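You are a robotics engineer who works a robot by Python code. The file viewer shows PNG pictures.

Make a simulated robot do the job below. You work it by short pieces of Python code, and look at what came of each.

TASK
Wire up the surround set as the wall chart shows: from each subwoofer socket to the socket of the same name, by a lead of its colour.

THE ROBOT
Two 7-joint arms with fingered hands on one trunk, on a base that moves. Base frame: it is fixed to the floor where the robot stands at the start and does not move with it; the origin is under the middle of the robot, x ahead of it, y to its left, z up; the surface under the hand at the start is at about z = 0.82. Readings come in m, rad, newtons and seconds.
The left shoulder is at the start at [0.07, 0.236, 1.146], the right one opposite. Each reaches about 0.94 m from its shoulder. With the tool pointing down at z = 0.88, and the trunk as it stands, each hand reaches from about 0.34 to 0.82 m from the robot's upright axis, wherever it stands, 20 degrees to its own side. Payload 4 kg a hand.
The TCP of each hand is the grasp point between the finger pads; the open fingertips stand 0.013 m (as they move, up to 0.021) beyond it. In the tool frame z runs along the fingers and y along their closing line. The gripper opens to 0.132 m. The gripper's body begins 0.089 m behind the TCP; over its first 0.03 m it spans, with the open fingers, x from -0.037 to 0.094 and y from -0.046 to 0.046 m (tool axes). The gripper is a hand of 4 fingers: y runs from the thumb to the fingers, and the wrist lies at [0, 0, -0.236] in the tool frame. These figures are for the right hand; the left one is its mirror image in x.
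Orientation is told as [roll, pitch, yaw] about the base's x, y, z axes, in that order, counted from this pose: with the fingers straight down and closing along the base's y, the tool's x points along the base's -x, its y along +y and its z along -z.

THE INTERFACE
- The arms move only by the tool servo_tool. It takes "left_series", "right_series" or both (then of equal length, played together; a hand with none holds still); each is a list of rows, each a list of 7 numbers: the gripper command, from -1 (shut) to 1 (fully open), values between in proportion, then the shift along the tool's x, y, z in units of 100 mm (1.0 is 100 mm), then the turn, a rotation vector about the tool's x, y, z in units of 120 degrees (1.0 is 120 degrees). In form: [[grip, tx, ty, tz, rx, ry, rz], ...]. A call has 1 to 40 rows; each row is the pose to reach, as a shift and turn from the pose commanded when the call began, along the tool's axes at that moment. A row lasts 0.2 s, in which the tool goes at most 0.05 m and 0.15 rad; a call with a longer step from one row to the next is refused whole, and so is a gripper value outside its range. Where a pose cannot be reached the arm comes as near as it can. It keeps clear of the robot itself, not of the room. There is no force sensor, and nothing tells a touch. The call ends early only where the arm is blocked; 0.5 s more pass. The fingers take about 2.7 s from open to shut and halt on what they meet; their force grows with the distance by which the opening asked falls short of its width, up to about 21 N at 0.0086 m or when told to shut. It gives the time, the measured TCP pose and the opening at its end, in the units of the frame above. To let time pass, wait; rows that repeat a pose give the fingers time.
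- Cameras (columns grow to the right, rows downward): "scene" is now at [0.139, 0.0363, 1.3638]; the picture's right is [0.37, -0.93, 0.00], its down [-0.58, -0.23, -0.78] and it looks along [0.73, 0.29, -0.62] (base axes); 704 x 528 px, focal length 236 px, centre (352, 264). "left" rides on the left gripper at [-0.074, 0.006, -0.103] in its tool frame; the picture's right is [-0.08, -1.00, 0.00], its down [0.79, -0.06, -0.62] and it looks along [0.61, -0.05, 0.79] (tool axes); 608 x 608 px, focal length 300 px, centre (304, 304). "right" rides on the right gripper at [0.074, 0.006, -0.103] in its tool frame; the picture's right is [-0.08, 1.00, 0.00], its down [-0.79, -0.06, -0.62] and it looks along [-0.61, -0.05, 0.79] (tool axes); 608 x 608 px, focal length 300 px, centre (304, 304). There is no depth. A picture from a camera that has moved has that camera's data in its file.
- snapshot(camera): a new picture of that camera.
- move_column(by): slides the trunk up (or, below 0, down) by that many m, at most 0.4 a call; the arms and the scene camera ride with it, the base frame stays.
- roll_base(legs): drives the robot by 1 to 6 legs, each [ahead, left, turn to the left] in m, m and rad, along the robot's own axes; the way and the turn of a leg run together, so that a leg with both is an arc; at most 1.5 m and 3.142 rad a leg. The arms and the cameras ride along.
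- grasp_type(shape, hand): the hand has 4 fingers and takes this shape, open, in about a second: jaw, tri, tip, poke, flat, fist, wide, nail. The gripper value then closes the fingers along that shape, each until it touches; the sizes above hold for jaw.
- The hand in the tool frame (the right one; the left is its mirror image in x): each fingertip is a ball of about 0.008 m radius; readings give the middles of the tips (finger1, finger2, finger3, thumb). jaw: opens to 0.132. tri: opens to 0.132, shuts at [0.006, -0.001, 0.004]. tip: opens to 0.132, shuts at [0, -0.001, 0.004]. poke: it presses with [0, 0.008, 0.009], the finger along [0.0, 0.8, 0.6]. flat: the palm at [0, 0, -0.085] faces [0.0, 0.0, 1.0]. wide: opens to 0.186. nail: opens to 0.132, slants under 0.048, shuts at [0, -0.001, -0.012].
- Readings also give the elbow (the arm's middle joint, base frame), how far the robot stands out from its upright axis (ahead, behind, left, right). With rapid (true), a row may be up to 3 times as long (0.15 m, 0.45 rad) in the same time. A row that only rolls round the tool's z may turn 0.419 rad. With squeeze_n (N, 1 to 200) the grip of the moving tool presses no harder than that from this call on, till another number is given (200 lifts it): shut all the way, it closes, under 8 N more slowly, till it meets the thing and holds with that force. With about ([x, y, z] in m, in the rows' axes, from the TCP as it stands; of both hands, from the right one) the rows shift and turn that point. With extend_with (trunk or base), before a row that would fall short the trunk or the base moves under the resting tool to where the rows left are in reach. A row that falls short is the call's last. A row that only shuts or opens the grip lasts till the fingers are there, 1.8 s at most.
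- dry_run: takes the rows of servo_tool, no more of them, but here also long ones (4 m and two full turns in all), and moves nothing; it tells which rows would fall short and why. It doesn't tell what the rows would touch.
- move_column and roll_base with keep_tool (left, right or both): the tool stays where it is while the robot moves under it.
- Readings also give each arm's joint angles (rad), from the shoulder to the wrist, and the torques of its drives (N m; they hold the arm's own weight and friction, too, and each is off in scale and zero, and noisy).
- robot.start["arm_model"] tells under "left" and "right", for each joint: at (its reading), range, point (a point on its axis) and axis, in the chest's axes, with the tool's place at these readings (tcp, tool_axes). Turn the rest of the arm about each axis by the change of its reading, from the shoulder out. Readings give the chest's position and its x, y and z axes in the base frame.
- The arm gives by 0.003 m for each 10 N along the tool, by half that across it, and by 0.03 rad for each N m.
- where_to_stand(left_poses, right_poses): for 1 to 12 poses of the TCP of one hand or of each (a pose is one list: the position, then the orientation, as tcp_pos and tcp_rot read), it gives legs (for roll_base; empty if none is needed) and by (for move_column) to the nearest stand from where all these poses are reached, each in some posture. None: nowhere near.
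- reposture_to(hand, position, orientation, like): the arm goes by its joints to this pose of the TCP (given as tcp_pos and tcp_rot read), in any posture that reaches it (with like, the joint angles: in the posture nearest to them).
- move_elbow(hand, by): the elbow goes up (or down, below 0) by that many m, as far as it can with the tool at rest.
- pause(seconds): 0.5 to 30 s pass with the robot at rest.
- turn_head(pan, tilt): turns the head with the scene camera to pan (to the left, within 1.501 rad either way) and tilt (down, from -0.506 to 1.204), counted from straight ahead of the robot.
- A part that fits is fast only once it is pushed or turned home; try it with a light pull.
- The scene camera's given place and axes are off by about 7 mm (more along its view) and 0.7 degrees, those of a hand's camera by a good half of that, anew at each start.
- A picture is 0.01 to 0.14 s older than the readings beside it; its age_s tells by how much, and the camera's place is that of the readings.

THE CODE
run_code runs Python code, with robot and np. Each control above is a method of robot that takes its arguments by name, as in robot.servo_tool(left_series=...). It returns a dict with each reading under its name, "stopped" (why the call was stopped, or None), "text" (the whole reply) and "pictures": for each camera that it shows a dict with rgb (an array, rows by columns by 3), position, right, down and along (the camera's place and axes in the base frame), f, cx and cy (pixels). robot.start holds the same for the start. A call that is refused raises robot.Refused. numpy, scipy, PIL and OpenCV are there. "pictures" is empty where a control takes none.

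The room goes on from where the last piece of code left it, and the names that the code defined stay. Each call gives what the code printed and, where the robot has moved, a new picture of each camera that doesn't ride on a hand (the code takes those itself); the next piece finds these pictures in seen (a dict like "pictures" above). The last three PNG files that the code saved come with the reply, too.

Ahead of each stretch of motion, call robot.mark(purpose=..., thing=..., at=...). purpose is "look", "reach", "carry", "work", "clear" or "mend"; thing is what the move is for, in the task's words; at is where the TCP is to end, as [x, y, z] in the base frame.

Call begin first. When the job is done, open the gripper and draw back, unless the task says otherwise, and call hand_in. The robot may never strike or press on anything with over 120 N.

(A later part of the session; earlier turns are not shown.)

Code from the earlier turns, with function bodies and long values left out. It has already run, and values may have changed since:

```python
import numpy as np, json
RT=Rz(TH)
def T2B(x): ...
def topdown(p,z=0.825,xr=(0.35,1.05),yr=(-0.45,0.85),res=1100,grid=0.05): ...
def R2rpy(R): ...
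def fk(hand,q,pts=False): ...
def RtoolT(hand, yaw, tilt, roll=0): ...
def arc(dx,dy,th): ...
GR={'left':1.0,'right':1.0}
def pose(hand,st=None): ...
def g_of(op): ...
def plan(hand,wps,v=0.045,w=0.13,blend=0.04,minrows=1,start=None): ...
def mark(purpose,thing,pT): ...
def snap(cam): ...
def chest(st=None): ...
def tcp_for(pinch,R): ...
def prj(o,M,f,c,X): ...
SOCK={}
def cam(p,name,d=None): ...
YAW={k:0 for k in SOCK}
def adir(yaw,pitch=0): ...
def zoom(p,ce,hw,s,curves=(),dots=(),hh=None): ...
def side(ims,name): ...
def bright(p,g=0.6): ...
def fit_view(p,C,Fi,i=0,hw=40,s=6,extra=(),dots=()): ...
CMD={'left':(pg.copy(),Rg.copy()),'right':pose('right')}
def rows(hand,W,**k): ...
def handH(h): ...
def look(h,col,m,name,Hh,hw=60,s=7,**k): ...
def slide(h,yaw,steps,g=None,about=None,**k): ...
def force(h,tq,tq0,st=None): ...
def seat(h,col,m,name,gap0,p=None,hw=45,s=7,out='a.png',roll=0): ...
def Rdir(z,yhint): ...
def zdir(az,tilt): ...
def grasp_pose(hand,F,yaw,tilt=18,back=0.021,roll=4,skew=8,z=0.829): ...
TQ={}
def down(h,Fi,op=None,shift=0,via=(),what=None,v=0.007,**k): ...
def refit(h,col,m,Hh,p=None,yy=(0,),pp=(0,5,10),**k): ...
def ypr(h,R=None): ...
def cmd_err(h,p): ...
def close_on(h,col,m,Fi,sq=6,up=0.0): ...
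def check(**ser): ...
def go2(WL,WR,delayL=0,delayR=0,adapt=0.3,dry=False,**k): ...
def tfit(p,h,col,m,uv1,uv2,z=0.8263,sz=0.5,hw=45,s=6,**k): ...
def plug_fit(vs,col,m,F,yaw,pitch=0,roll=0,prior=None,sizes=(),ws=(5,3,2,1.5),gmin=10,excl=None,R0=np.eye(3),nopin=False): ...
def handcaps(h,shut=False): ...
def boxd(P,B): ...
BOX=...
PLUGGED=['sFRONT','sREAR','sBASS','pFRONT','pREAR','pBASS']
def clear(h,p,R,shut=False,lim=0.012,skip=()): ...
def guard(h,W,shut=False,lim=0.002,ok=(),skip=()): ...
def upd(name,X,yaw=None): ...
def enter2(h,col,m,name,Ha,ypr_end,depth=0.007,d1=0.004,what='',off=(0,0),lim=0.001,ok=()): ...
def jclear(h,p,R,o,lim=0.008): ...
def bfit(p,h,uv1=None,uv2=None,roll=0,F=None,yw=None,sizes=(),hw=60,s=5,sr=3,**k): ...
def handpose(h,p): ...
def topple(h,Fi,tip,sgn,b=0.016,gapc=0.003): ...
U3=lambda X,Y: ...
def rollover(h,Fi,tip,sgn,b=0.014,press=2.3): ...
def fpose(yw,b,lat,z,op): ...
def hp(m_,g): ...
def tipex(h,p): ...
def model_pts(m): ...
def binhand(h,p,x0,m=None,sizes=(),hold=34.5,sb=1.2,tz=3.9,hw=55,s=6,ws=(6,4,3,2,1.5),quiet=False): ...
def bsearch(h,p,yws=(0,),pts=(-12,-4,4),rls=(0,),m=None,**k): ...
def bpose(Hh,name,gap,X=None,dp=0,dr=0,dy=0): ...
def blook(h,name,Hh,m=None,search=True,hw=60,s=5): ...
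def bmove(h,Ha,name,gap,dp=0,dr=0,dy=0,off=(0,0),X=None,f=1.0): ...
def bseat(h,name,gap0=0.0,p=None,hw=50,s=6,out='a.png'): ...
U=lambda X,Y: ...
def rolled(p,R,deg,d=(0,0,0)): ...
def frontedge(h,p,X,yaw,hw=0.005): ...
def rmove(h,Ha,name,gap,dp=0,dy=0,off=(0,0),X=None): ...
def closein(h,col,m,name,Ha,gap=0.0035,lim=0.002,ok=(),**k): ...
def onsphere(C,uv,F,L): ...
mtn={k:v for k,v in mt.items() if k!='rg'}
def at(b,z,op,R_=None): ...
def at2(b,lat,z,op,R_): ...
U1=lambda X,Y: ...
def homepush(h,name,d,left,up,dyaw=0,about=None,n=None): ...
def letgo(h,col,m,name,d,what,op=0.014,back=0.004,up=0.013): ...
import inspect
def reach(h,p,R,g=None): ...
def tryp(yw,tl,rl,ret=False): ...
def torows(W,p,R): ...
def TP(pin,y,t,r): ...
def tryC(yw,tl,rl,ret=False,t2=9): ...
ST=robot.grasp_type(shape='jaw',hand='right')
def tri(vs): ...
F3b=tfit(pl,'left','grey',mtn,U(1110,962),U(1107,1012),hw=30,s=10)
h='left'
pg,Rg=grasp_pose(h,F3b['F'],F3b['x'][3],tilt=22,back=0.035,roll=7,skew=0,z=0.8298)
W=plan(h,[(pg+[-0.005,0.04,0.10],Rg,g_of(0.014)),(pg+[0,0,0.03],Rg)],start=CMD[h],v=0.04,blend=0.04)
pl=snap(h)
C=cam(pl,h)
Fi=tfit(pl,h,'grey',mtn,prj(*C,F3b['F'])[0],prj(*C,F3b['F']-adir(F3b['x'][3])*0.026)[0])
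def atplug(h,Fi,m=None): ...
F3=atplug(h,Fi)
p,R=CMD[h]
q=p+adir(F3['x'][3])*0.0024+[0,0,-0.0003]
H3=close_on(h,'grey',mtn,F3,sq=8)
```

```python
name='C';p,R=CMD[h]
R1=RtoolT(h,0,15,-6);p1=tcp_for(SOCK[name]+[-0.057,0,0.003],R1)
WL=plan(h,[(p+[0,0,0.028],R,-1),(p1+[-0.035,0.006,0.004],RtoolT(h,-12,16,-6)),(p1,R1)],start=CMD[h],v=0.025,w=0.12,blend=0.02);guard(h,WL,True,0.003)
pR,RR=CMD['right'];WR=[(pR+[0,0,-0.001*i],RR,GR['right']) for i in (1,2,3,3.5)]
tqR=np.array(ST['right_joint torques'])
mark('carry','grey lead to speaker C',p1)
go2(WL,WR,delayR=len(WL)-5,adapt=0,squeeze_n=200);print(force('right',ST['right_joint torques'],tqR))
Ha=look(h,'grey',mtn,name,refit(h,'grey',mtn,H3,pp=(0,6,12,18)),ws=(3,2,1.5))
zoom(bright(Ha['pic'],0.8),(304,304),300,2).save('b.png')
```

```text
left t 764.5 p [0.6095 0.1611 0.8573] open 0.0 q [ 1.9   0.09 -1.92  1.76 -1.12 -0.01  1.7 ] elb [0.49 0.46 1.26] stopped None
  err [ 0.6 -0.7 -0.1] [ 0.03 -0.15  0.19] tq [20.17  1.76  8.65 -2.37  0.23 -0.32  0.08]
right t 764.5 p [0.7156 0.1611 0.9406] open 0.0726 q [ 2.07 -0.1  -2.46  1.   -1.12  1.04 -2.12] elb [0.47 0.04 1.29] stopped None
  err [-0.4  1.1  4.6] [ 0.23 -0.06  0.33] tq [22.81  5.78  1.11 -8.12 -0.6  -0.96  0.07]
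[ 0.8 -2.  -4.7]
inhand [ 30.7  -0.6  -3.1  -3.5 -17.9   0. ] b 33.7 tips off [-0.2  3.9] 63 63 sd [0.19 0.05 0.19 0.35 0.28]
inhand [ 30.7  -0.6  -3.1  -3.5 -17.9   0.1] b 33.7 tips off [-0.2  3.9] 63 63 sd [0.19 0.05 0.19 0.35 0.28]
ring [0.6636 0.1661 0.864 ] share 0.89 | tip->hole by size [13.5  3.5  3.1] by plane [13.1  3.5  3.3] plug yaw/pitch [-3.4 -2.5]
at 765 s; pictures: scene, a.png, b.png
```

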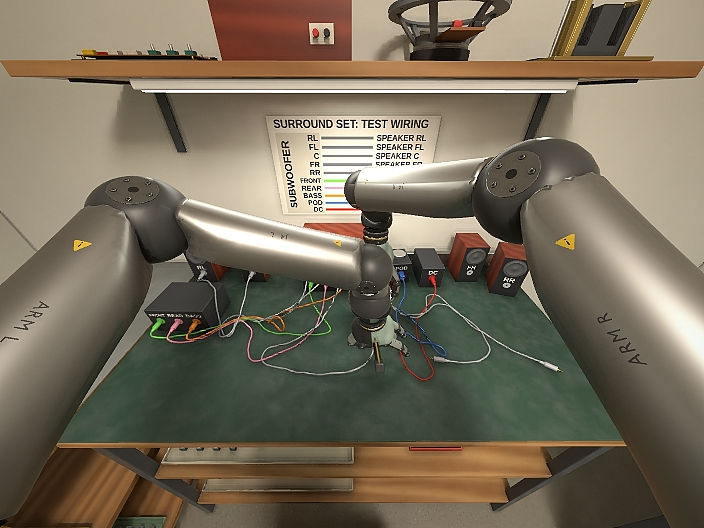

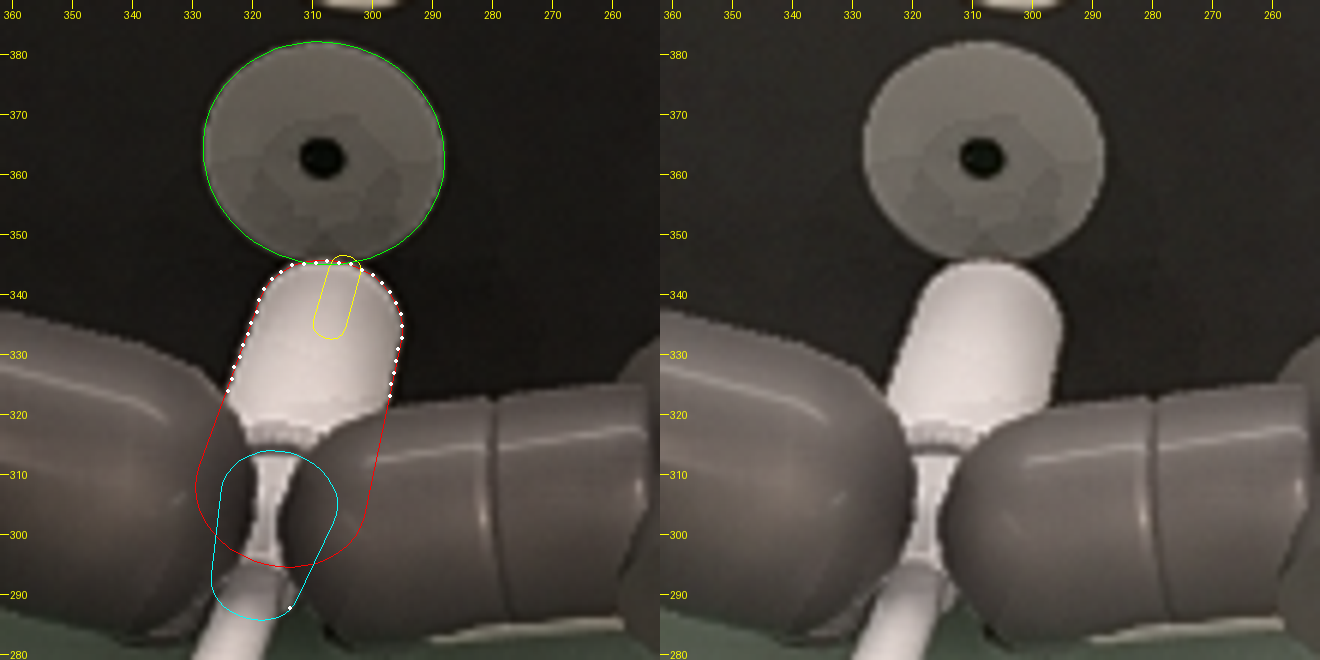

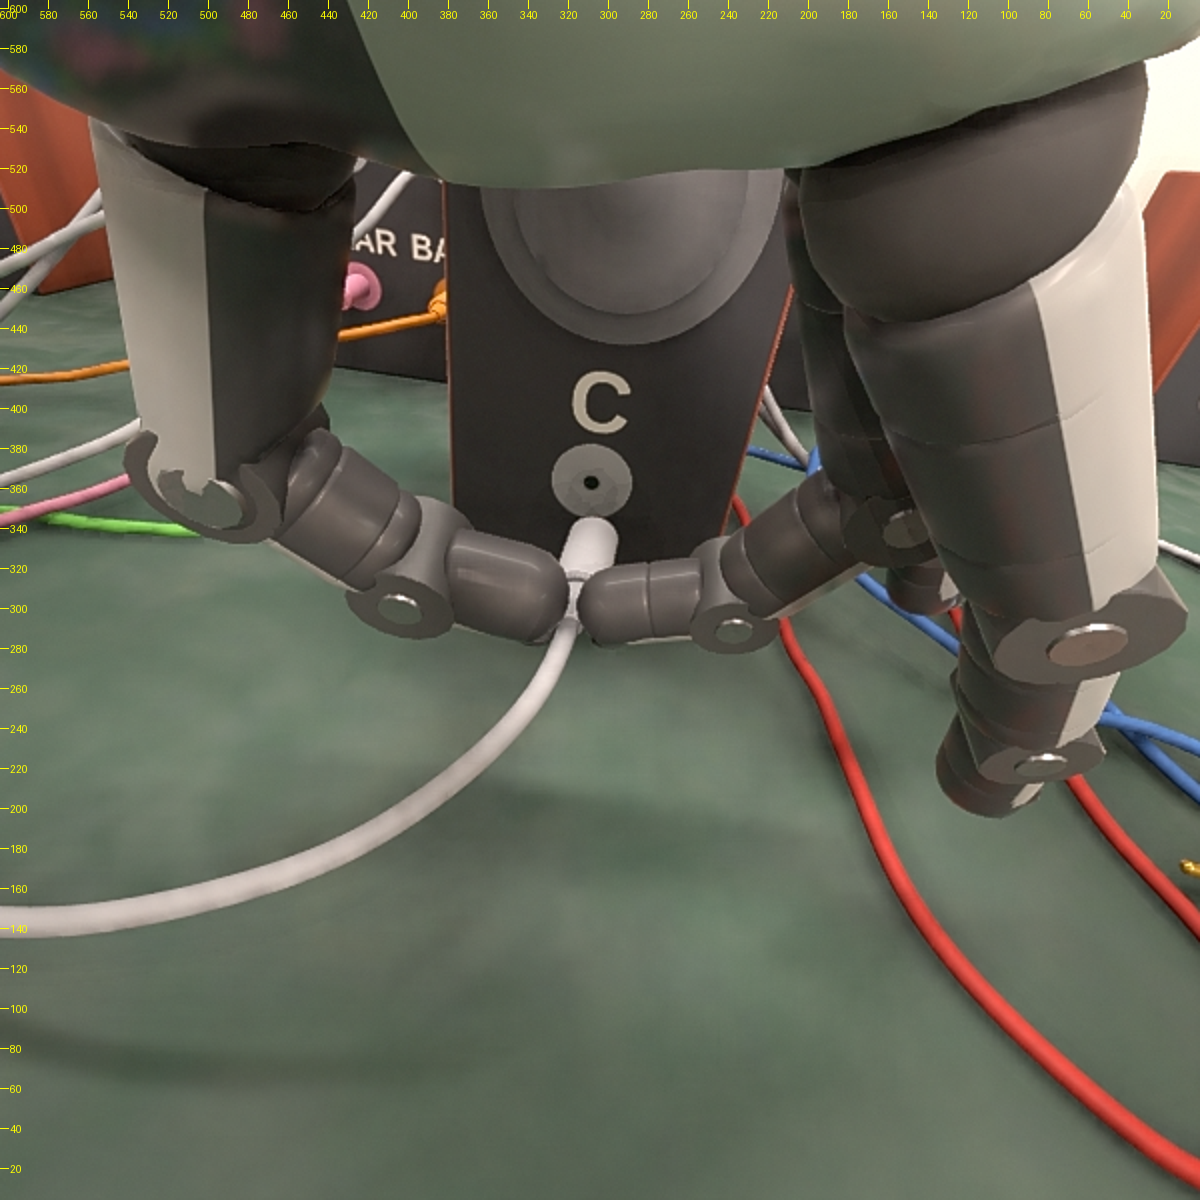

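```python
upd('C',Ha['X'],0.8);BOX['Cs']=((SOCK['C'][0],SOCK['C'][1]),0.8,0.1,0.079,0.968)
p1,R1=rmove(h,Ha,name,0.0035,dp=0,dy=0);print(ypr(h,R1),clear(h,p1+[0.015,0,0],R1,True,0.008))
WL=plan(h,[(p1,R1,-1)],start=CMD[h],v=0.006,w=0.05);guard(h,WL,True,0.002)
pR,RR=CMD['right'];WR=[(pR+[0,0,-0.001*i],RR,GR['right']) for i in (1.5,3,4.5,6)]
go2(WL,WR,adapt=0);print(force('right',ST['right_joint torques'],tqR))
Hb=look(h,'grey',mtn,name,refit(h,'grey',mtn,Ha,pp=(-3,0,4)),ws=(3,2,1.5))
```

```text
[ 3.9 17.5 -6.1] []
left t 766.1 p [0.6184 0.162  0.8598] open 0.0 q [ 1.9   0.08 -1.93  1.76 -1.14 -0.06  1.77] elb [0.49 0.45 1.25] stopped None
  err [-0.6 -0.3  1. ] [-0.13  0.04  0.14] tq [19.68  2.34  7.98 -3.22  0.24 -0.39  0.01]
right t 766.1 p [0.7149 0.1613 0.9394] open 0.0721 q [ 2.07 -0.11 -2.46  0.99 -1.12  1.04 -2.12] elb [0.47 0.04 1.29] stopped None
  err [-1.1  1.3  9.4] [ 0.23 -0.12  0.21] tq [16.03  3.83  0.49 -5.7   0.06 -1.54  0.1 ]
[  2.7  -0.2 -17.8]
inhand [ 30.8  -0.5  -3.1  -3.  -17.8   0.1] b 33.7 tips off [-0.   3.9] 60 62 sd [0.19 0.06 0.2  0.46 0.28]
inhand [ 30.8  -0.5  -3.1  -3.  -17.8   0.1] b 33.7 tips off [-0.   3.9] 61 62 sd [0.19 0.06 0.2  0.46 0.28]
ring [0.6645 0.1641 0.8648] share 0.75 | tip->hole by size [ 4.9 -1.  -1.2] by plane [ 4.  -1.  -0.7] plug yaw/pitch [0.2 0.1]
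at 766 s; pictures: scene, a.png
```

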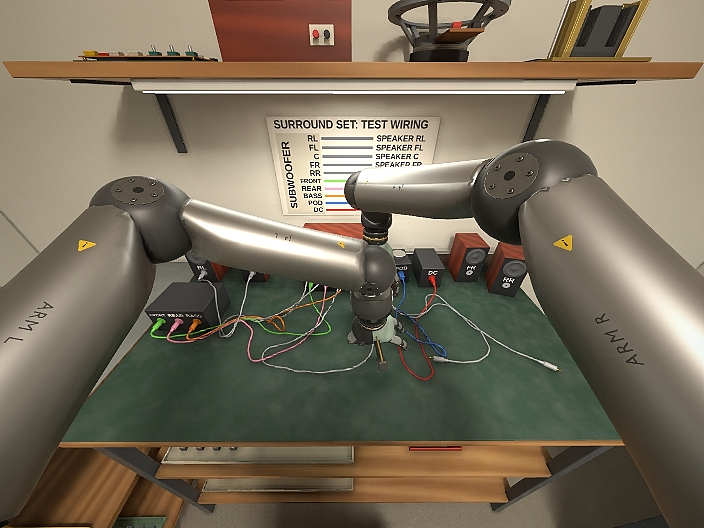

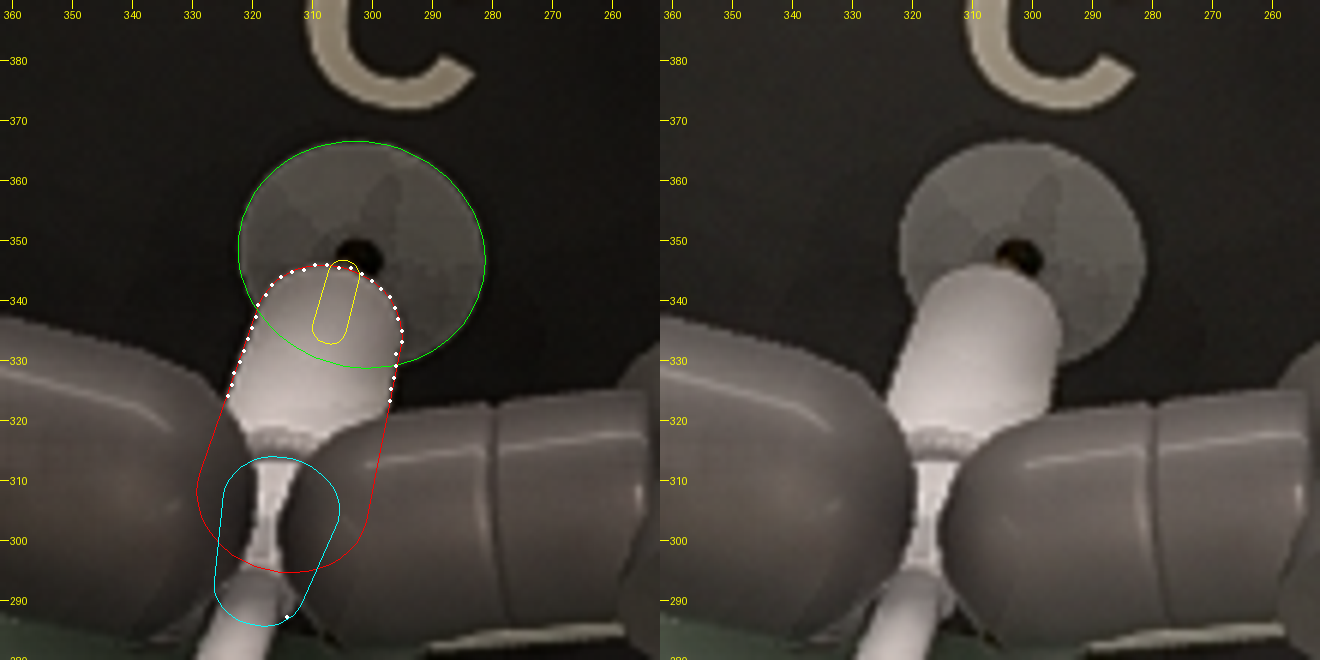

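```python
upd('C',0.6*Hb['X']+0.4*Hb['Xp']);y_=ypr(h)
Hc=enter2(h,'grey',mtn,name,Hb,(y_[0],y_[1],y_[2]),depth=0.0065,d1=0.0035,what='grey plug into speaker C')
S_=seat(h,'grey',mtn,name,0.006,p=Hc['pic'],out='b.png');print(cmd_err(h,Hc['pic'])*1000)
```

```text
t 767.7 err [-2.9 -2.4  0.1] [-0.18  0.04 -0.22] open 0.0 [-0.0005  0.0084 -0.0099 -0.0005 -0.0106 -0.0122] tq [21.85  3.91  8.27 -5.05  0.25 -1.7   0.  ]
  force [ 5.1 -0.5  1.6]
inhand [ 31.3  -0.1  -2.   -1.9 -15.8   0.2] b 33.7 tips off [0.2 3.9] 62 65 sd [0.21 0.06 0.22 0.48 0.32]
inhand [ 31.3  -0.1  -2.   -1.9 -15.8   0.2] b 33.7 tips off [0.2 3.9] 62 65 sd [0.21 0.06 0.22 0.48 0.32]
ring [0.6643 0.1654 0.8636] share 0.75 | tip->hole by size [-4.3 -0.1 -0.6] by plane [-4.4 -0.1 -0.5] plug yaw/pitch [1.4 1.7]
gap 6.3 mm yaw/pitch [1.5 0.2] 58 62 ring moved [ 0.2  1.4 -1.5] share 0.72 tips [-40.8  -0.5   3. ]
[ 2.7757 -0.7033  1.3986]
at 768 s; pictures: scene, a.png, b.png
```

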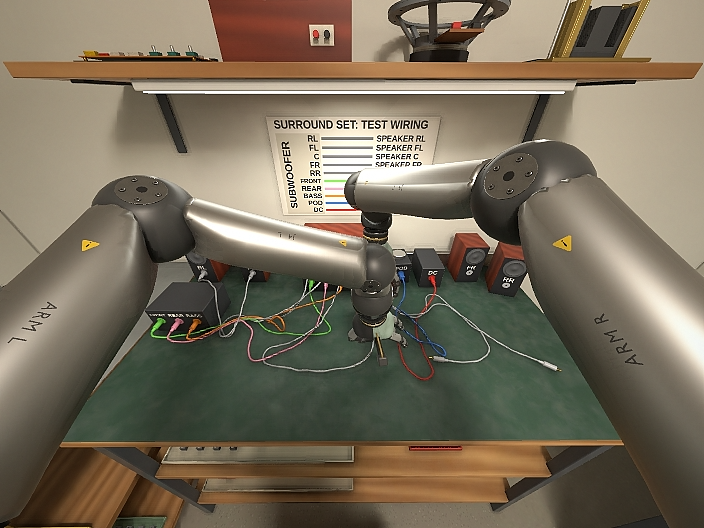

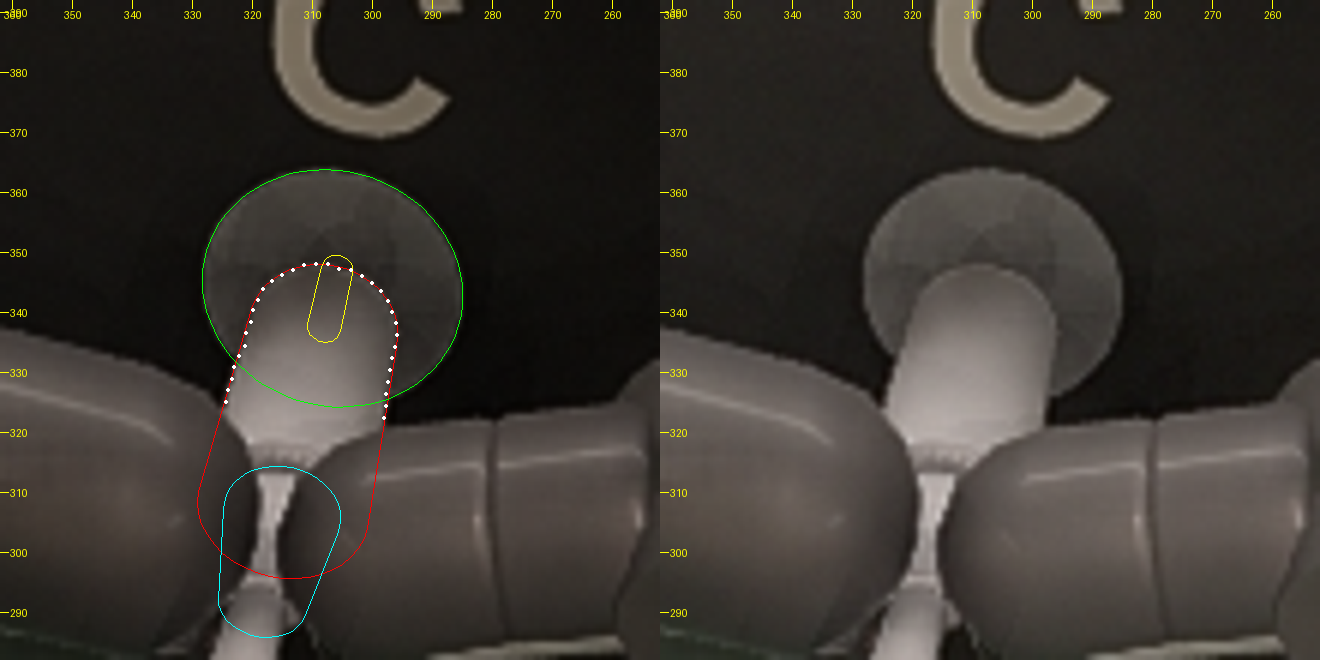

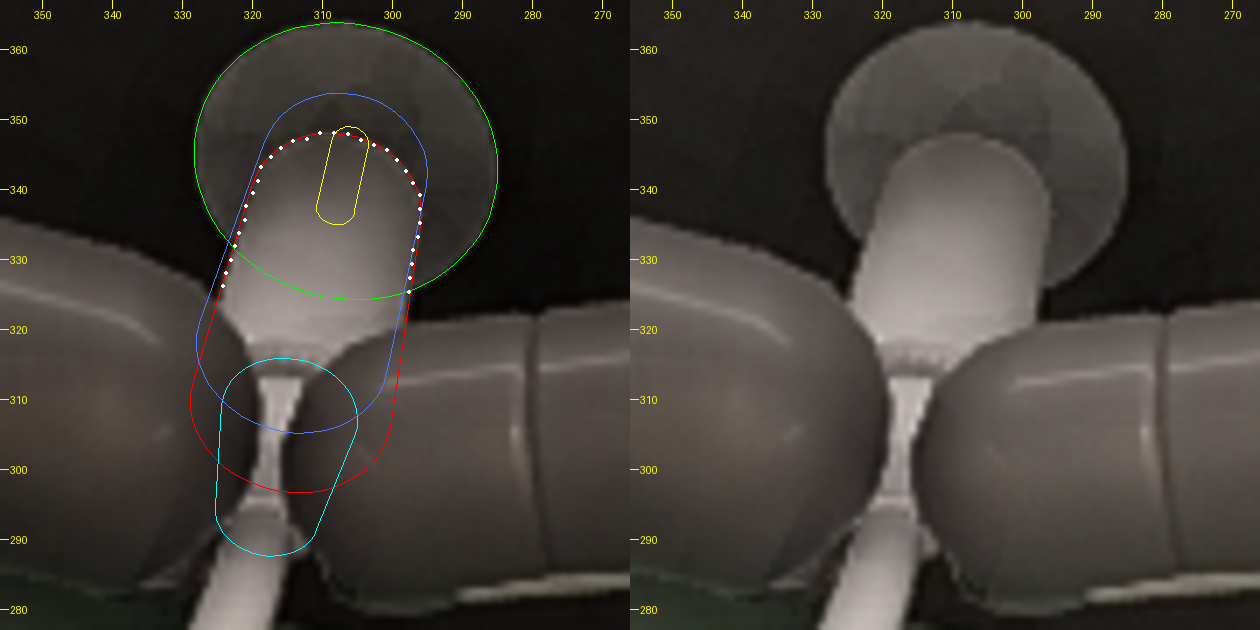

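```python
mark('work','grey plug into speaker C',CMD[h][0]+[0.011,0.001,0.001])
homepush(h,name,11.5,1.4,1.2)
S_=seat(h,'grey',mtn,name,0.001);print(cmd_err(h,S_['pic'])*1000,pose('right')[0])
```

```text
t 769.3 err [-7.5 -1.3 -0.1] [-0.1   0.39 -0.36] open 0.0 [-0.0005  0.0084 -0.0099  0.     -0.0098 -0.0127] tq [26.05  5.55  7.78 -9.66 -0.25 -3.79 -0.01]
  force [13.9  0.7  4.2]
gap 0.1 mm yaw/pitch [0.7 0.1] 49 57 ring moved [-0.8  1.5  0.2] share 0.67 tips [-35.6  -0.    4.4]
[ 9.317  -0.2476  0.5065] [0.716  0.1601 0.9402]
at 769 s; pictures: scene, a.png
```

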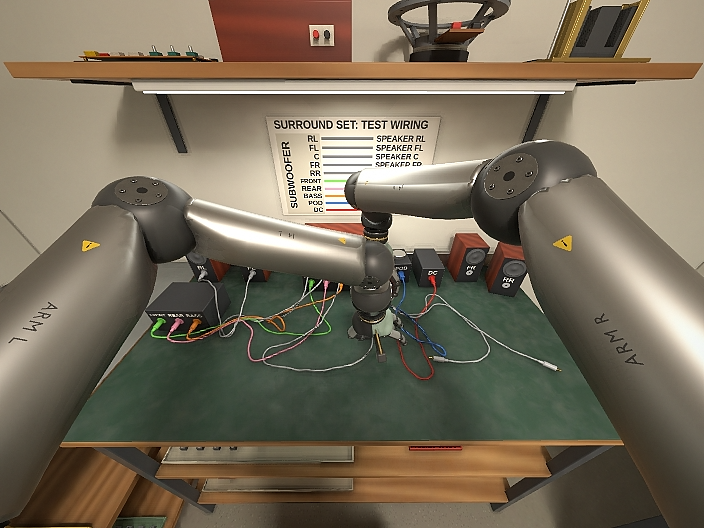

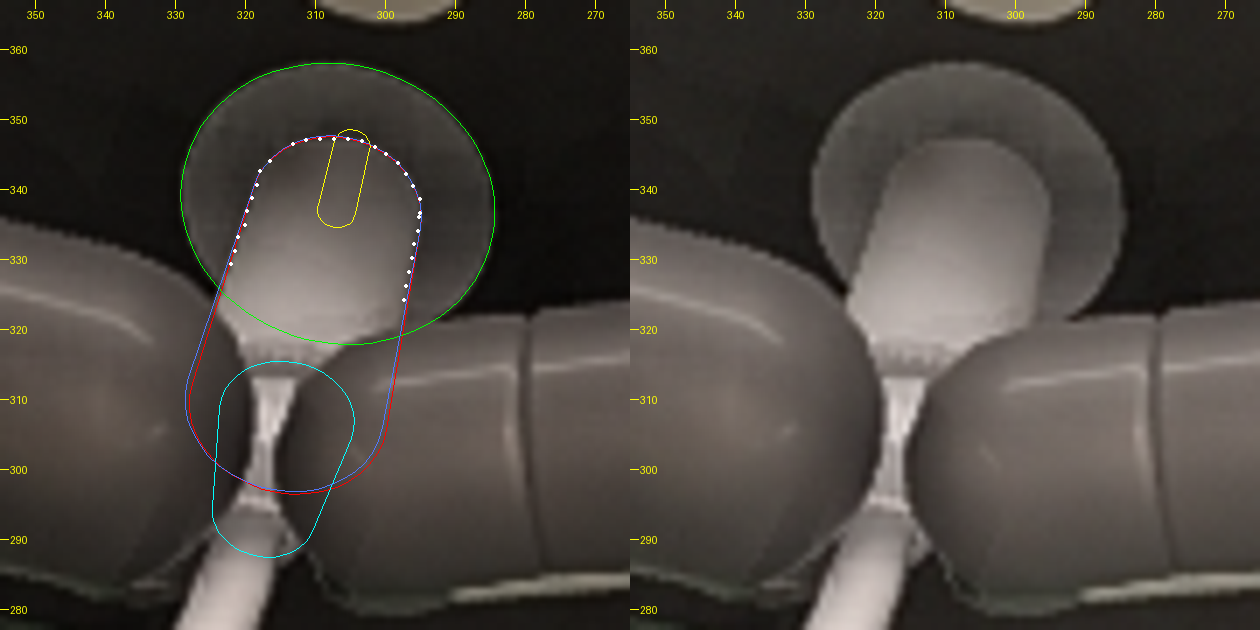

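```python
slide(h,YAW[name],[(1.2,0.2,0),(2.5,0.3,0)],squeeze_n=200);print(force(h,ST[h+'_joint torques'],TQ[h]))
S_=seat(h,'grey',mtn,name,0.0);print(cmd_err(h,S_['pic'])*1000,pose('right')[0],(S_['tips'].mean(0)-S_['X'])*1000)
```

```text
t 769.9 err [-9.7 -1.5 -1.9] [ 0.01  0.4  -0.33] open 0.0 [-0.0005  0.0084 -0.0099  0.     -0.0098 -0.0127] tq [ 25.3    6.76   6.68 -11.07   0.1   -4.3   -0.02]
[17.7 -0.8  0. ]
gap 0.0 mm yaw/pitch [0.6 0.1] 47 57 ring moved [0.7 0.7 0.4] share 0.65 tips [-33.8   0.2   3.5]
[9.9672 0.6596 0.345 ] [0.7166 0.1605 0.94  ] [-34.4472  -0.2725   3.8782]
at 770 s; pictures: scene, a.png
```

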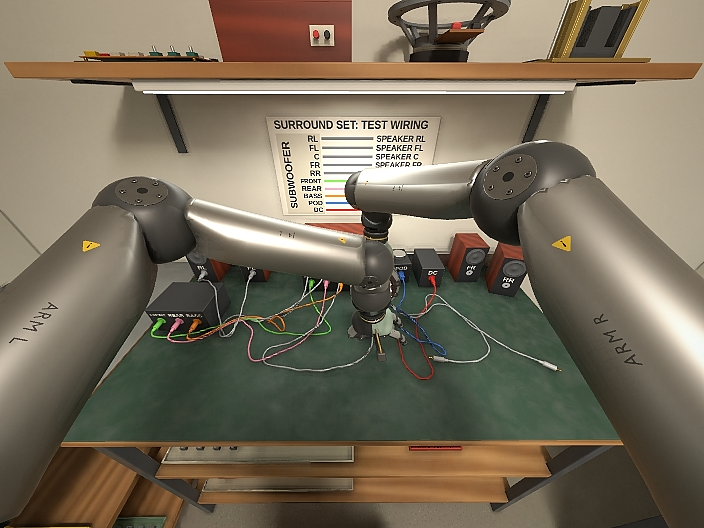

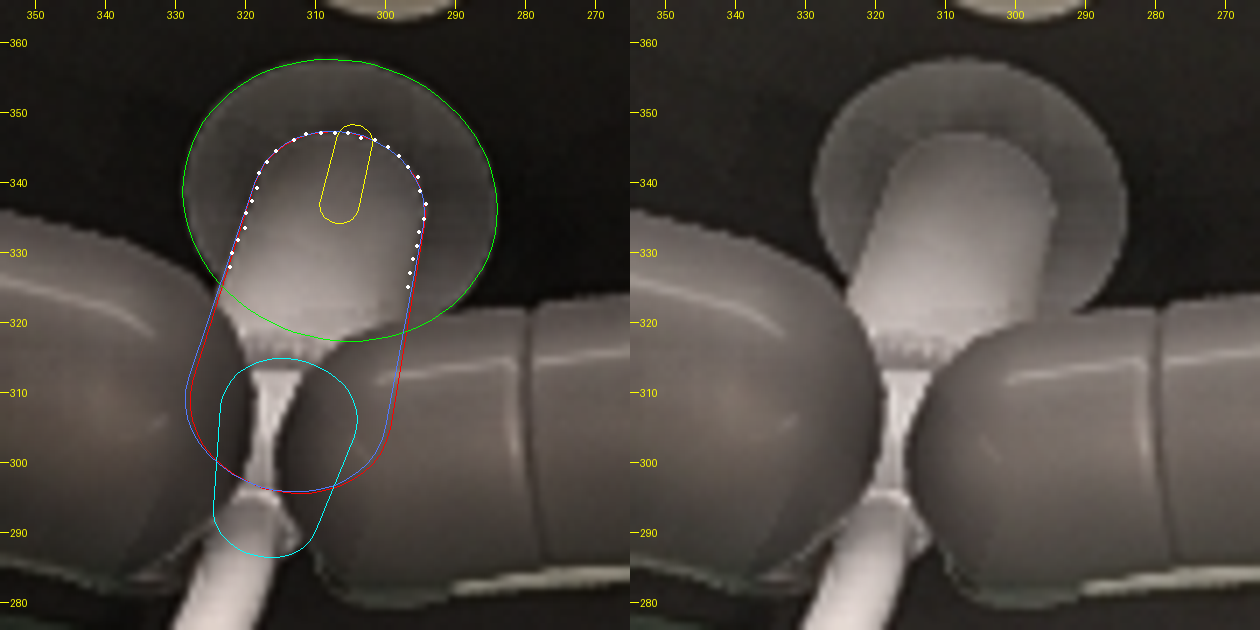

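```python
S2=letgo(h,'grey',mtn,name,(-12.2,-1.3,-0.6),'speaker C')
ps=snap('scene');topdown(ps,xr=(0.38,1.03),yr=(-0.42,0.5),res=1400).save('c.png')
```

```text
t 770.8 err [ 2.6 -1.3 -0.8] [-0.21 -0.14 -0.01] open 0.0 [-0.0005  0.0085 -0.0093  0.     -0.0098 -0.0127] tq [20.02  0.96  9.07 -1.19  0.38  0.35  0.09]
  pull [-4.5  0.1  2.9]
t 772.2 err [-0.4 -0.7 -1. ] [-0.21 -0.14 -0.13] open 0.014 [-0.0002  0.0149 -0.0114  0.0004 -0.017  -0.0122] tq [20.    1.96  8.35 -3.18  0.06 -0.21 -0.03]
gap -0.1 mm yaw/pitch [-0.4  0.6] 103 113 ring moved [ 3.   0.5 -0.6] share 0.56 tips [-42.1  -0.3  18.4]
at 772 s; pictures: scene, b.png, c.png
```

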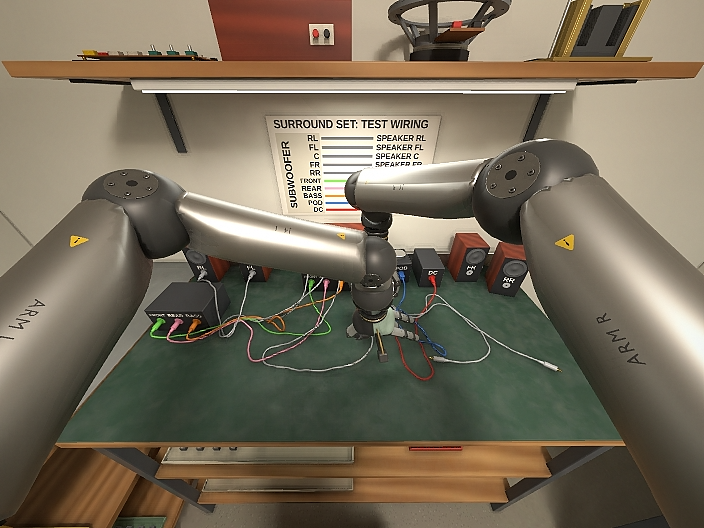

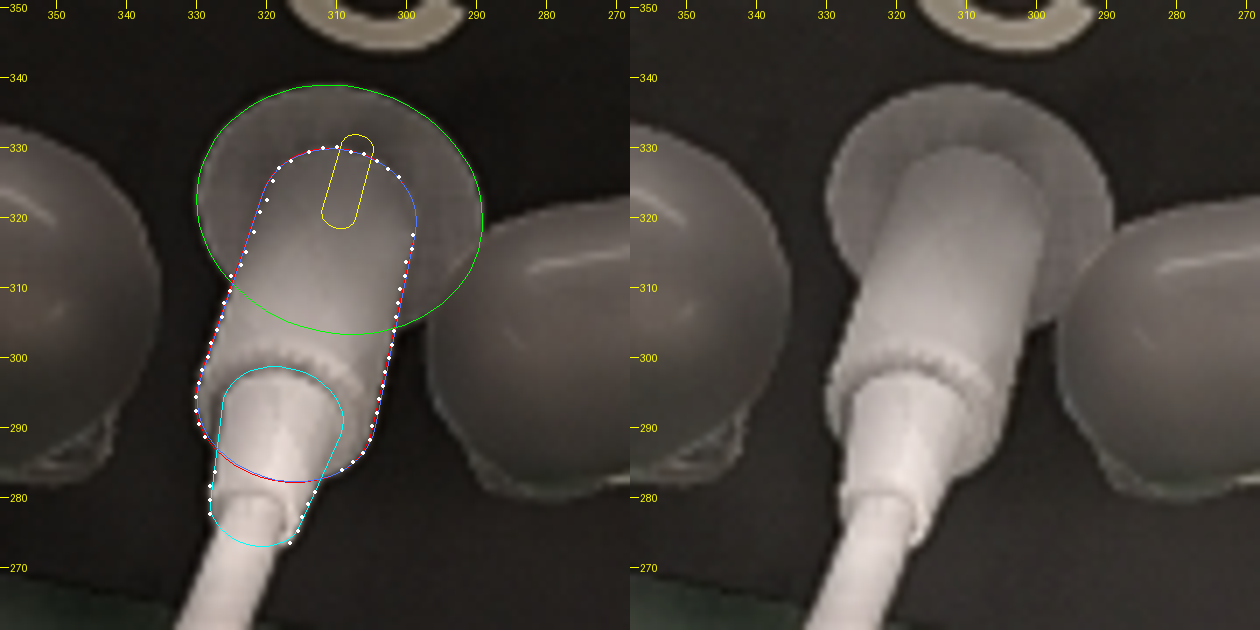

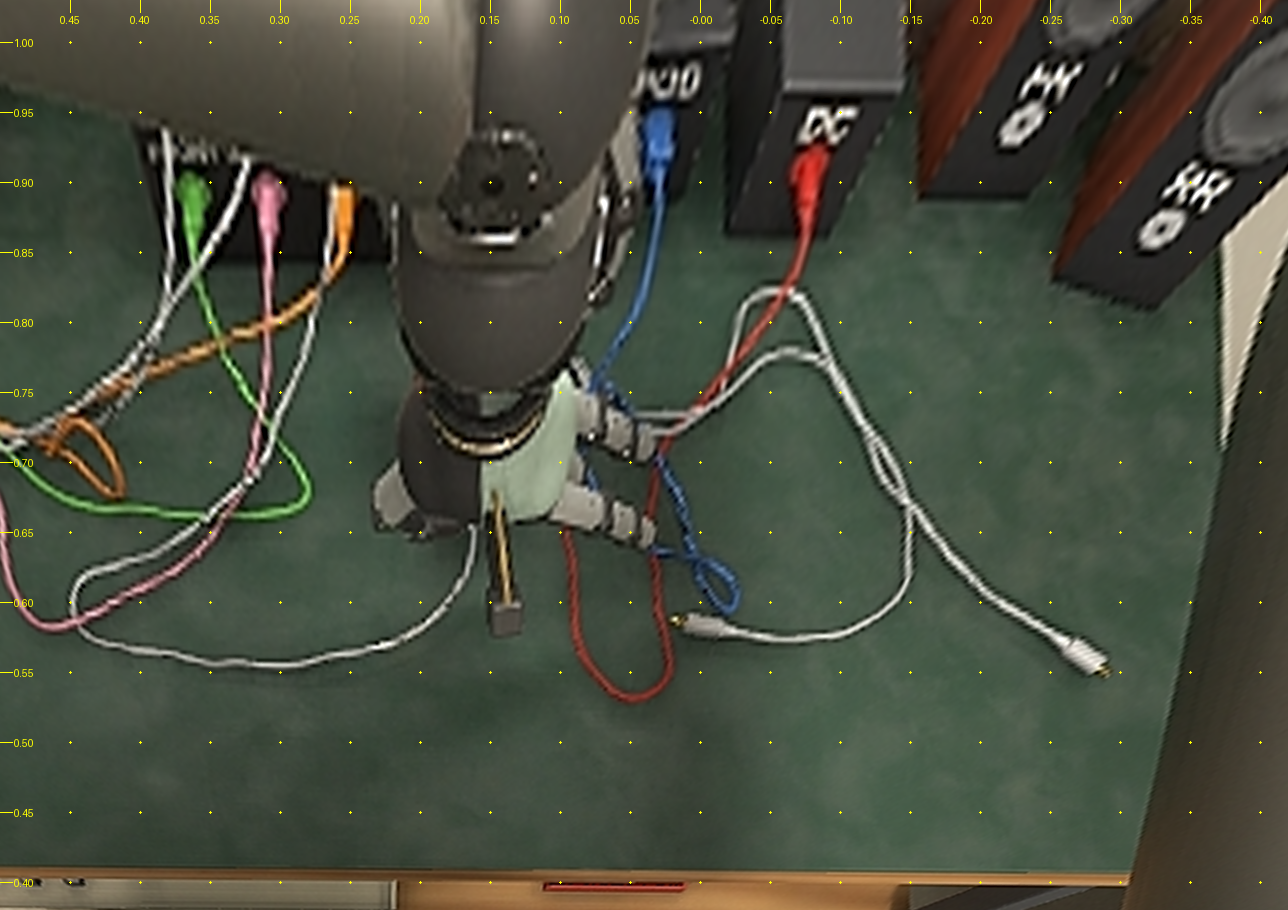

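```python
PLUGGED.append('C')
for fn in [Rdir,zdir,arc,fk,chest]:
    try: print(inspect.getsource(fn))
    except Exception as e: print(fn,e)
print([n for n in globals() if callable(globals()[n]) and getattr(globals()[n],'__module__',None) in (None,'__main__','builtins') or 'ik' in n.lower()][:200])
print({k:ST[k] for k in ST if 'stands' in k or 'out' in k or 'chest' in k or 'column' in k})
```

```text
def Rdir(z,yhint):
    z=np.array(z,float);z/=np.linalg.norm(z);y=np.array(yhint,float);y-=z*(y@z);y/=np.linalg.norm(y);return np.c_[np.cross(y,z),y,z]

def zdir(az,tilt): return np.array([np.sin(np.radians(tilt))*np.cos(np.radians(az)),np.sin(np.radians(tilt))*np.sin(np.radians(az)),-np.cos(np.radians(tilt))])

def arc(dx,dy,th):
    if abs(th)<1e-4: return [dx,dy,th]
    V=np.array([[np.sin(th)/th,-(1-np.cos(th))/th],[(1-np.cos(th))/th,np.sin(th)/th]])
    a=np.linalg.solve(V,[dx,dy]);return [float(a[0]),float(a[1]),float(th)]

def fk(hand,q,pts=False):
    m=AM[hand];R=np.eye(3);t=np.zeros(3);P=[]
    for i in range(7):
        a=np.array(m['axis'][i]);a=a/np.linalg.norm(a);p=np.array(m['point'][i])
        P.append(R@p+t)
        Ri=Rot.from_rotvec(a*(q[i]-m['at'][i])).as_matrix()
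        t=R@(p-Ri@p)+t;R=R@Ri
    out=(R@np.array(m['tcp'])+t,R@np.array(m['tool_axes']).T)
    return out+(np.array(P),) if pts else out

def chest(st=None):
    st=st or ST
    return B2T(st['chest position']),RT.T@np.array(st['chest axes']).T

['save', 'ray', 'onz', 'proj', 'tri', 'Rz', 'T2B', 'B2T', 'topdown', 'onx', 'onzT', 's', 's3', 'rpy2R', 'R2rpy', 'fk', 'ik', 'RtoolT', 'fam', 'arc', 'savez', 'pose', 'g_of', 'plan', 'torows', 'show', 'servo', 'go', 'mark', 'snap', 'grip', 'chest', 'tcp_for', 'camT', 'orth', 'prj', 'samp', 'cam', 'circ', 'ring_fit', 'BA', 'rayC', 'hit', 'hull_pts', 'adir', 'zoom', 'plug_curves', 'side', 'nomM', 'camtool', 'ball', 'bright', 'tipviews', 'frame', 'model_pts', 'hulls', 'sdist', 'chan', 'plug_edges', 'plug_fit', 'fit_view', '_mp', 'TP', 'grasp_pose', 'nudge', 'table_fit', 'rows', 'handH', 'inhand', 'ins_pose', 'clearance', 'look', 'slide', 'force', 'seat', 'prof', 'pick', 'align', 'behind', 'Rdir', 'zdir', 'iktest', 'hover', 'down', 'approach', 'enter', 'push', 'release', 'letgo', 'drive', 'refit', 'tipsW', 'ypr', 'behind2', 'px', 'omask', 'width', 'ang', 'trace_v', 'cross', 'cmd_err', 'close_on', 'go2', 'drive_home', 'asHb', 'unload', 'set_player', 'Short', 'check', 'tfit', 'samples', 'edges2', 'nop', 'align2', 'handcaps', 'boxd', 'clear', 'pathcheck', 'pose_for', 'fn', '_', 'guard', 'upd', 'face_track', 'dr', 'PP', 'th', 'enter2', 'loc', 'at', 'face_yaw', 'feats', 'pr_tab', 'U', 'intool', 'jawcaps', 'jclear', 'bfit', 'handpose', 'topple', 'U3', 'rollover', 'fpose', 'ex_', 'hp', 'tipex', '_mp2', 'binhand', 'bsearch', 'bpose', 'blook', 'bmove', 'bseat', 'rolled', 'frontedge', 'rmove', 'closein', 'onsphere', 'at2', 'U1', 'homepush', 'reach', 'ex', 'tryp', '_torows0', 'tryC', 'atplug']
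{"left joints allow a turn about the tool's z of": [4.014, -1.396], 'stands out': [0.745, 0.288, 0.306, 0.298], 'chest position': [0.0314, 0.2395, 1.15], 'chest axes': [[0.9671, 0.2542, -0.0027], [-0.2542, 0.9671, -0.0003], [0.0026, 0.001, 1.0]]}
at 772 s; pictures: none, as the robot has not moved
```

```python
def BP(p,R): return [float(x) for x in T2B(p)]+[float(x) for x in R2rpy(RT@R)]
def wts(L=None,Rr=None):
    k={}
    if L: k['left_poses']=[BP(*w[:2]) for w in L]
    if Rr: k['right_poses']=[BP(*w[:2]) for w in Rr]
    r=robot.where_to_stand(**k);return r['text'][:330]
def INS(hh,name,tilt,roll,dy=0,d=0.026):
    R=RtoolT(hh,YAW[name]+dy,tilt,roll if hh=='right' else -roll);return tcp_for(SOCK[name]-adir(YAW[name])*d+[0,0,0.004],R),R
topRR=SOCK['RR']+adir(YAW['RR'])*0.04;topRR[2]=0.976
def STEADY(hh,az,tl,pt):
    s=1 if hh=='right' else -1;R=Rdir(zdir(az,tl),(1,0,0));return pt-R@np.array([-0.023*s,-0.0016,0.0014]),R
print('A',wts([INS('left','RR',15,6)],[STEADY('right',70,40,topRR)]))
print('B',wts([STEADY('left',-75,45,topRR)],[INS('right','RR',15,6)]))
print('B2',wts([STEADY('left',-60,50,topRR)],[INS('right','RR',15,6),INS('right','FR',15,6)]))
print('FR',wts(None,[INS('right','FR',12,6)]))
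print(clear('right',*INS('right','FR',15,8,d=0.0335),True,0.012),clear('right',*INS('right','FR',15,8,d=0.0335),False,0.012))
print(clear('left',*INS('left','FR',15,8,d=0.0335),True,0.012),clear('left',*INS('left','FR',15,8,d=0.0335),False,0.012))
print(clear('right',*INS('right','RR',15,8,d=0.0335),True,0.012),clear('right',*INS('right','RR',15,8,d=0.0335),False,0.012))
```

```text
A legs: [[0.6, -0.975, 0.0], [0.0, 0.0, 1.047]]
by: 0.1
B legs: None
by: None
B2 legs: None
by: None
FR legs: [[0.0, -0.225, 0.0], [0.0, 0.0, 0.524]]
by: 0.0
['thumb-RRs -13', 'palm1-RRs 1', 'palm3-RRs 5'] ['thumb-RRs -13', 'front-DCb -7', 'palm1-RRs 1', 'palm3-RRs 5']
['f2-RRs 2', 'front-RRs -16', 'rear-RRs -19'] ['f2-RRs -2', 'front-RRs -39', 'rear-RRs -22']
[] []
at 772 s; pictures: scene
```

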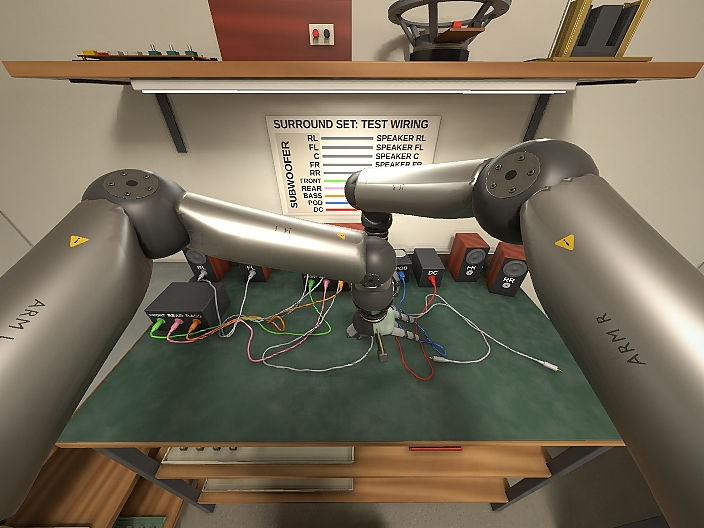

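```python
def mincl(hh,p,R,shut,skip=()):
    Rh=R@handH(hh);best=(1,'')
    for k,(P,r) in handcaps(hh,shut).items():
        Wp=p+P@Rh.T
        for b,B in BOX.items():
            if b in skip: continue
            d=(boxd(Wp,B)-r).min()
            if d<best[0]: best=(d,k+'-'+b)
    return round(best[0]*1000,1),best[1]
res=[]
for dy in (-15,-10,-5,0,5,10):
    for tl in (12,18,24,30,36):
        for rl in (-20,-15,-10,-5,0):
            R=RtoolT('right',YAW['FR']+dy,tl,rl);p=tcp_for(SOCK['FR']+[-0.0335,0,0.004],R)
            a_=mincl('right',p,R,True);b_=mincl('right',p+[-0.002,0,0],R,False);res.append((min(a_[0],b_[0]),dy,tl,rl,a_,b_))
res.sort(reverse=True)
for r in res[:14]: print(r)
res.sort(key=lambda r:-r[4][0])
for r in res[:14]: print(r)
print([r for r in res if r[1]==0 and r[2] in (18,24)])
```

```text
(np.float64(1.5), -10, 12, -20, (np.float64(6.9), 'thumb-RRs'), (np.float64(1.5), 'front-DCb'))
(np.float64(0.6), -10, 18, -20, (np.float64(6.1), 'thumb-RRs'), (np.float64(0.6), 'front-DCb'))
(np.float64(0.5), -15, 36, -20, (np.float64(10.0), 'thumb-RRs'), (np.float64(0.5), 'rear-DCb'))
(np.float64(-0.3), -10, 24, -20, (np.float64(5.7), 'thumb-RRs'), (np.float64(-0.3), 'front-DCb'))
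(np.float64(-0.4), -15, 30, -20, (np.float64(8.7), 'thumb-RRs'), (np.float64(-0.4), 'rear-DCb'))
(np.float64(-0.7), -10, 12, -15, (np.float64(2.4), 'thumb-RRs'), (np.float64(-0.7), 'front-DCb'))
(np.float64(-1.1), -15, 24, -20, (np.float64(7.8), 'thumb-RRs'), (np.float64(-1.1), 'rear-DCb'))
(np.float64(-1.3), -10, 30, -20, (np.float64(5.8), 'thumb-RRs'), (np.float64(-1.3), 'front-DCb'))
(np.float64(-1.5), -10, 18, -15, (np.float64(1.7), 'thumb-RRs'), (np.float64(-1.5), 'front-DCb'))
(np.float64(-1.6), -5, 12, -20, (np.float64(6.8), 'thumb-RRs'), (np.float64(-1.6), 'front-DCb'))
(np.float64(-1.7), 10, 36, -20, (np.float64(0.3), 'thumb-RRs'), (np.float64(-1.7), 'front-DCb'))
(np.float64(-1.8), -15, 18, -20, (np.float64(7.3), 'thumb-RRs'), (np.float64(-1.8), 'rear-DCb'))
(np.float64(-2.2), -10, 36, -20, (np.float64(6.4), 'thumb-RRs'), (np.float64(-2.2), 'front-DCb'))
(np.float64(-2.2), -10, 24, -15, (np.float64(1.5), 'thumb-RRs'), (np.float64(-2.2), 'front-DCb'))
(np.float64(0.5), -15, 36, -20, (np.float64(10.0), 'thumb-RRs'), (np.float64(0.5), 'rear-DCb'))
(np.float64(-0.4), -15, 30, -20, (np.float64(8.7), 'thumb-RRs'), (np.float64(-0.4), 'rear-DCb'))
(np.float64(-5.8), 10, 12, -20, (np.float64(8.5), 'thumb-RRs'), (np.float64(-5.8), 'front-DCb'))
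(np.float64(-1.1), -15, 24, -20, (np.float64(7.8), 'thumb-RRs'), (np.float64(-1.1), 'rear-DCb'))
(np.float64(-5.6), 5, 12, -20, (np.float64(7.7), 'thumb-RRs'), (np.float64(-5.6), 'front-DCb'))
(np.float64(-1.8), -15, 18, -20, (np.float64(7.3), 'thumb-RRs'), (np.float64(-1.8), 'rear-DCb'))
(np.float64(-4.0), 0, 12, -20, (np.float64(7.1), 'thumb-RRs'), (np.float64(-4.0), 'front-DCb'))
(np.float64(-3.1), -15, 36, -15, (np.float64(7.0), 'thumb-RRs'), (np.float64(-3.1), 'rear-DCb'))
(np.float64(1.5), -10, 12, -20, (np.float64(6.9), 'thumb-RRs'), (np.float64(1.5), 'front-DCb'))
(np.float64(-1.6), -5, 12, -20, (np.float64(6.8), 'thumb-RRs'), (np.float64(-1.6), 'front-DCb'))
(np.float64(-5.4), 10, 18, -20, (np.float64(6.5), 'thumb-RRs'), (np.float64(-5.4), 'front-DCb'))
(np.float64(-2.2), -10, 36, -20, (np.float64(6.4), 'thumb-RRs'), (np.float64(-2.2), 'front-DCb'))
(np.float64(0.6), -10, 18, -20, (np.float64(6.1), 'thumb-RRs'), (np.float64(0.6), 'front-DCb'))
(np.float64(-6.4), 5, 18, -20, (np.float64(6.0), 'thumb-RRs'), (np.float64(-6.4), 'front-DCb'))
[(np.float64(-4.8), 0, 18, -20, (np.float64(5.7), 'thumb-RRs'), (np.float64(-4.8), 'front-DCb')), (np.float64(-5.6), 0, 24, -20, (np.float64(4.2), 'thumb-RRs'), (np.float64(-5.6), 'front-DCb')), (np.float64(-6.9), 0, 18, -15, (np.float64(1.5), 'thumb-RRs'), (np.float64(-6.9), 'front-DCb')), (np.float64(-7.5), 0, 24, -15, (np.float64(0.1), 'thumb-RRs'), (np.float64(-7.5), 'front-DCb')), (np.float64(-8.2), 0, 18, -10, (np.float64(-2.4), 'thumb-RRs'), (np.float64(-8.2), 'front-DCb')), (np.float64(-8.6), 0, 24, -10, (np.float64(-3.7), 'thumb-RRs'), (np.float64(-8.6), 'front-DCb')), (np.float64(-8.7), 0, 18, -5, (np.float64(-5.9), 'thumb-RRs'), (np.float64(-8.7), 'front-DCb')), (np.float64(-8.9), 0, 24, -5, (np.float64(-7.1), 'thumb-RRs'),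 (np.float64(-8.9), 'front-DCb')), (np.float64(-9.6), 0, 18, 0, (np.float64(-9.0), 'thumb-RRs'), (np.float64(-9.6), 'thumb-RRs')), (np.float64(-10.7), 0, 24, 0, (np.float64(-10.1), 'thumb-RRs'), (np.float64(-10.7), 'thumb-RRs'))]
at 772 s; pictures: none, as the robot has not moved
```

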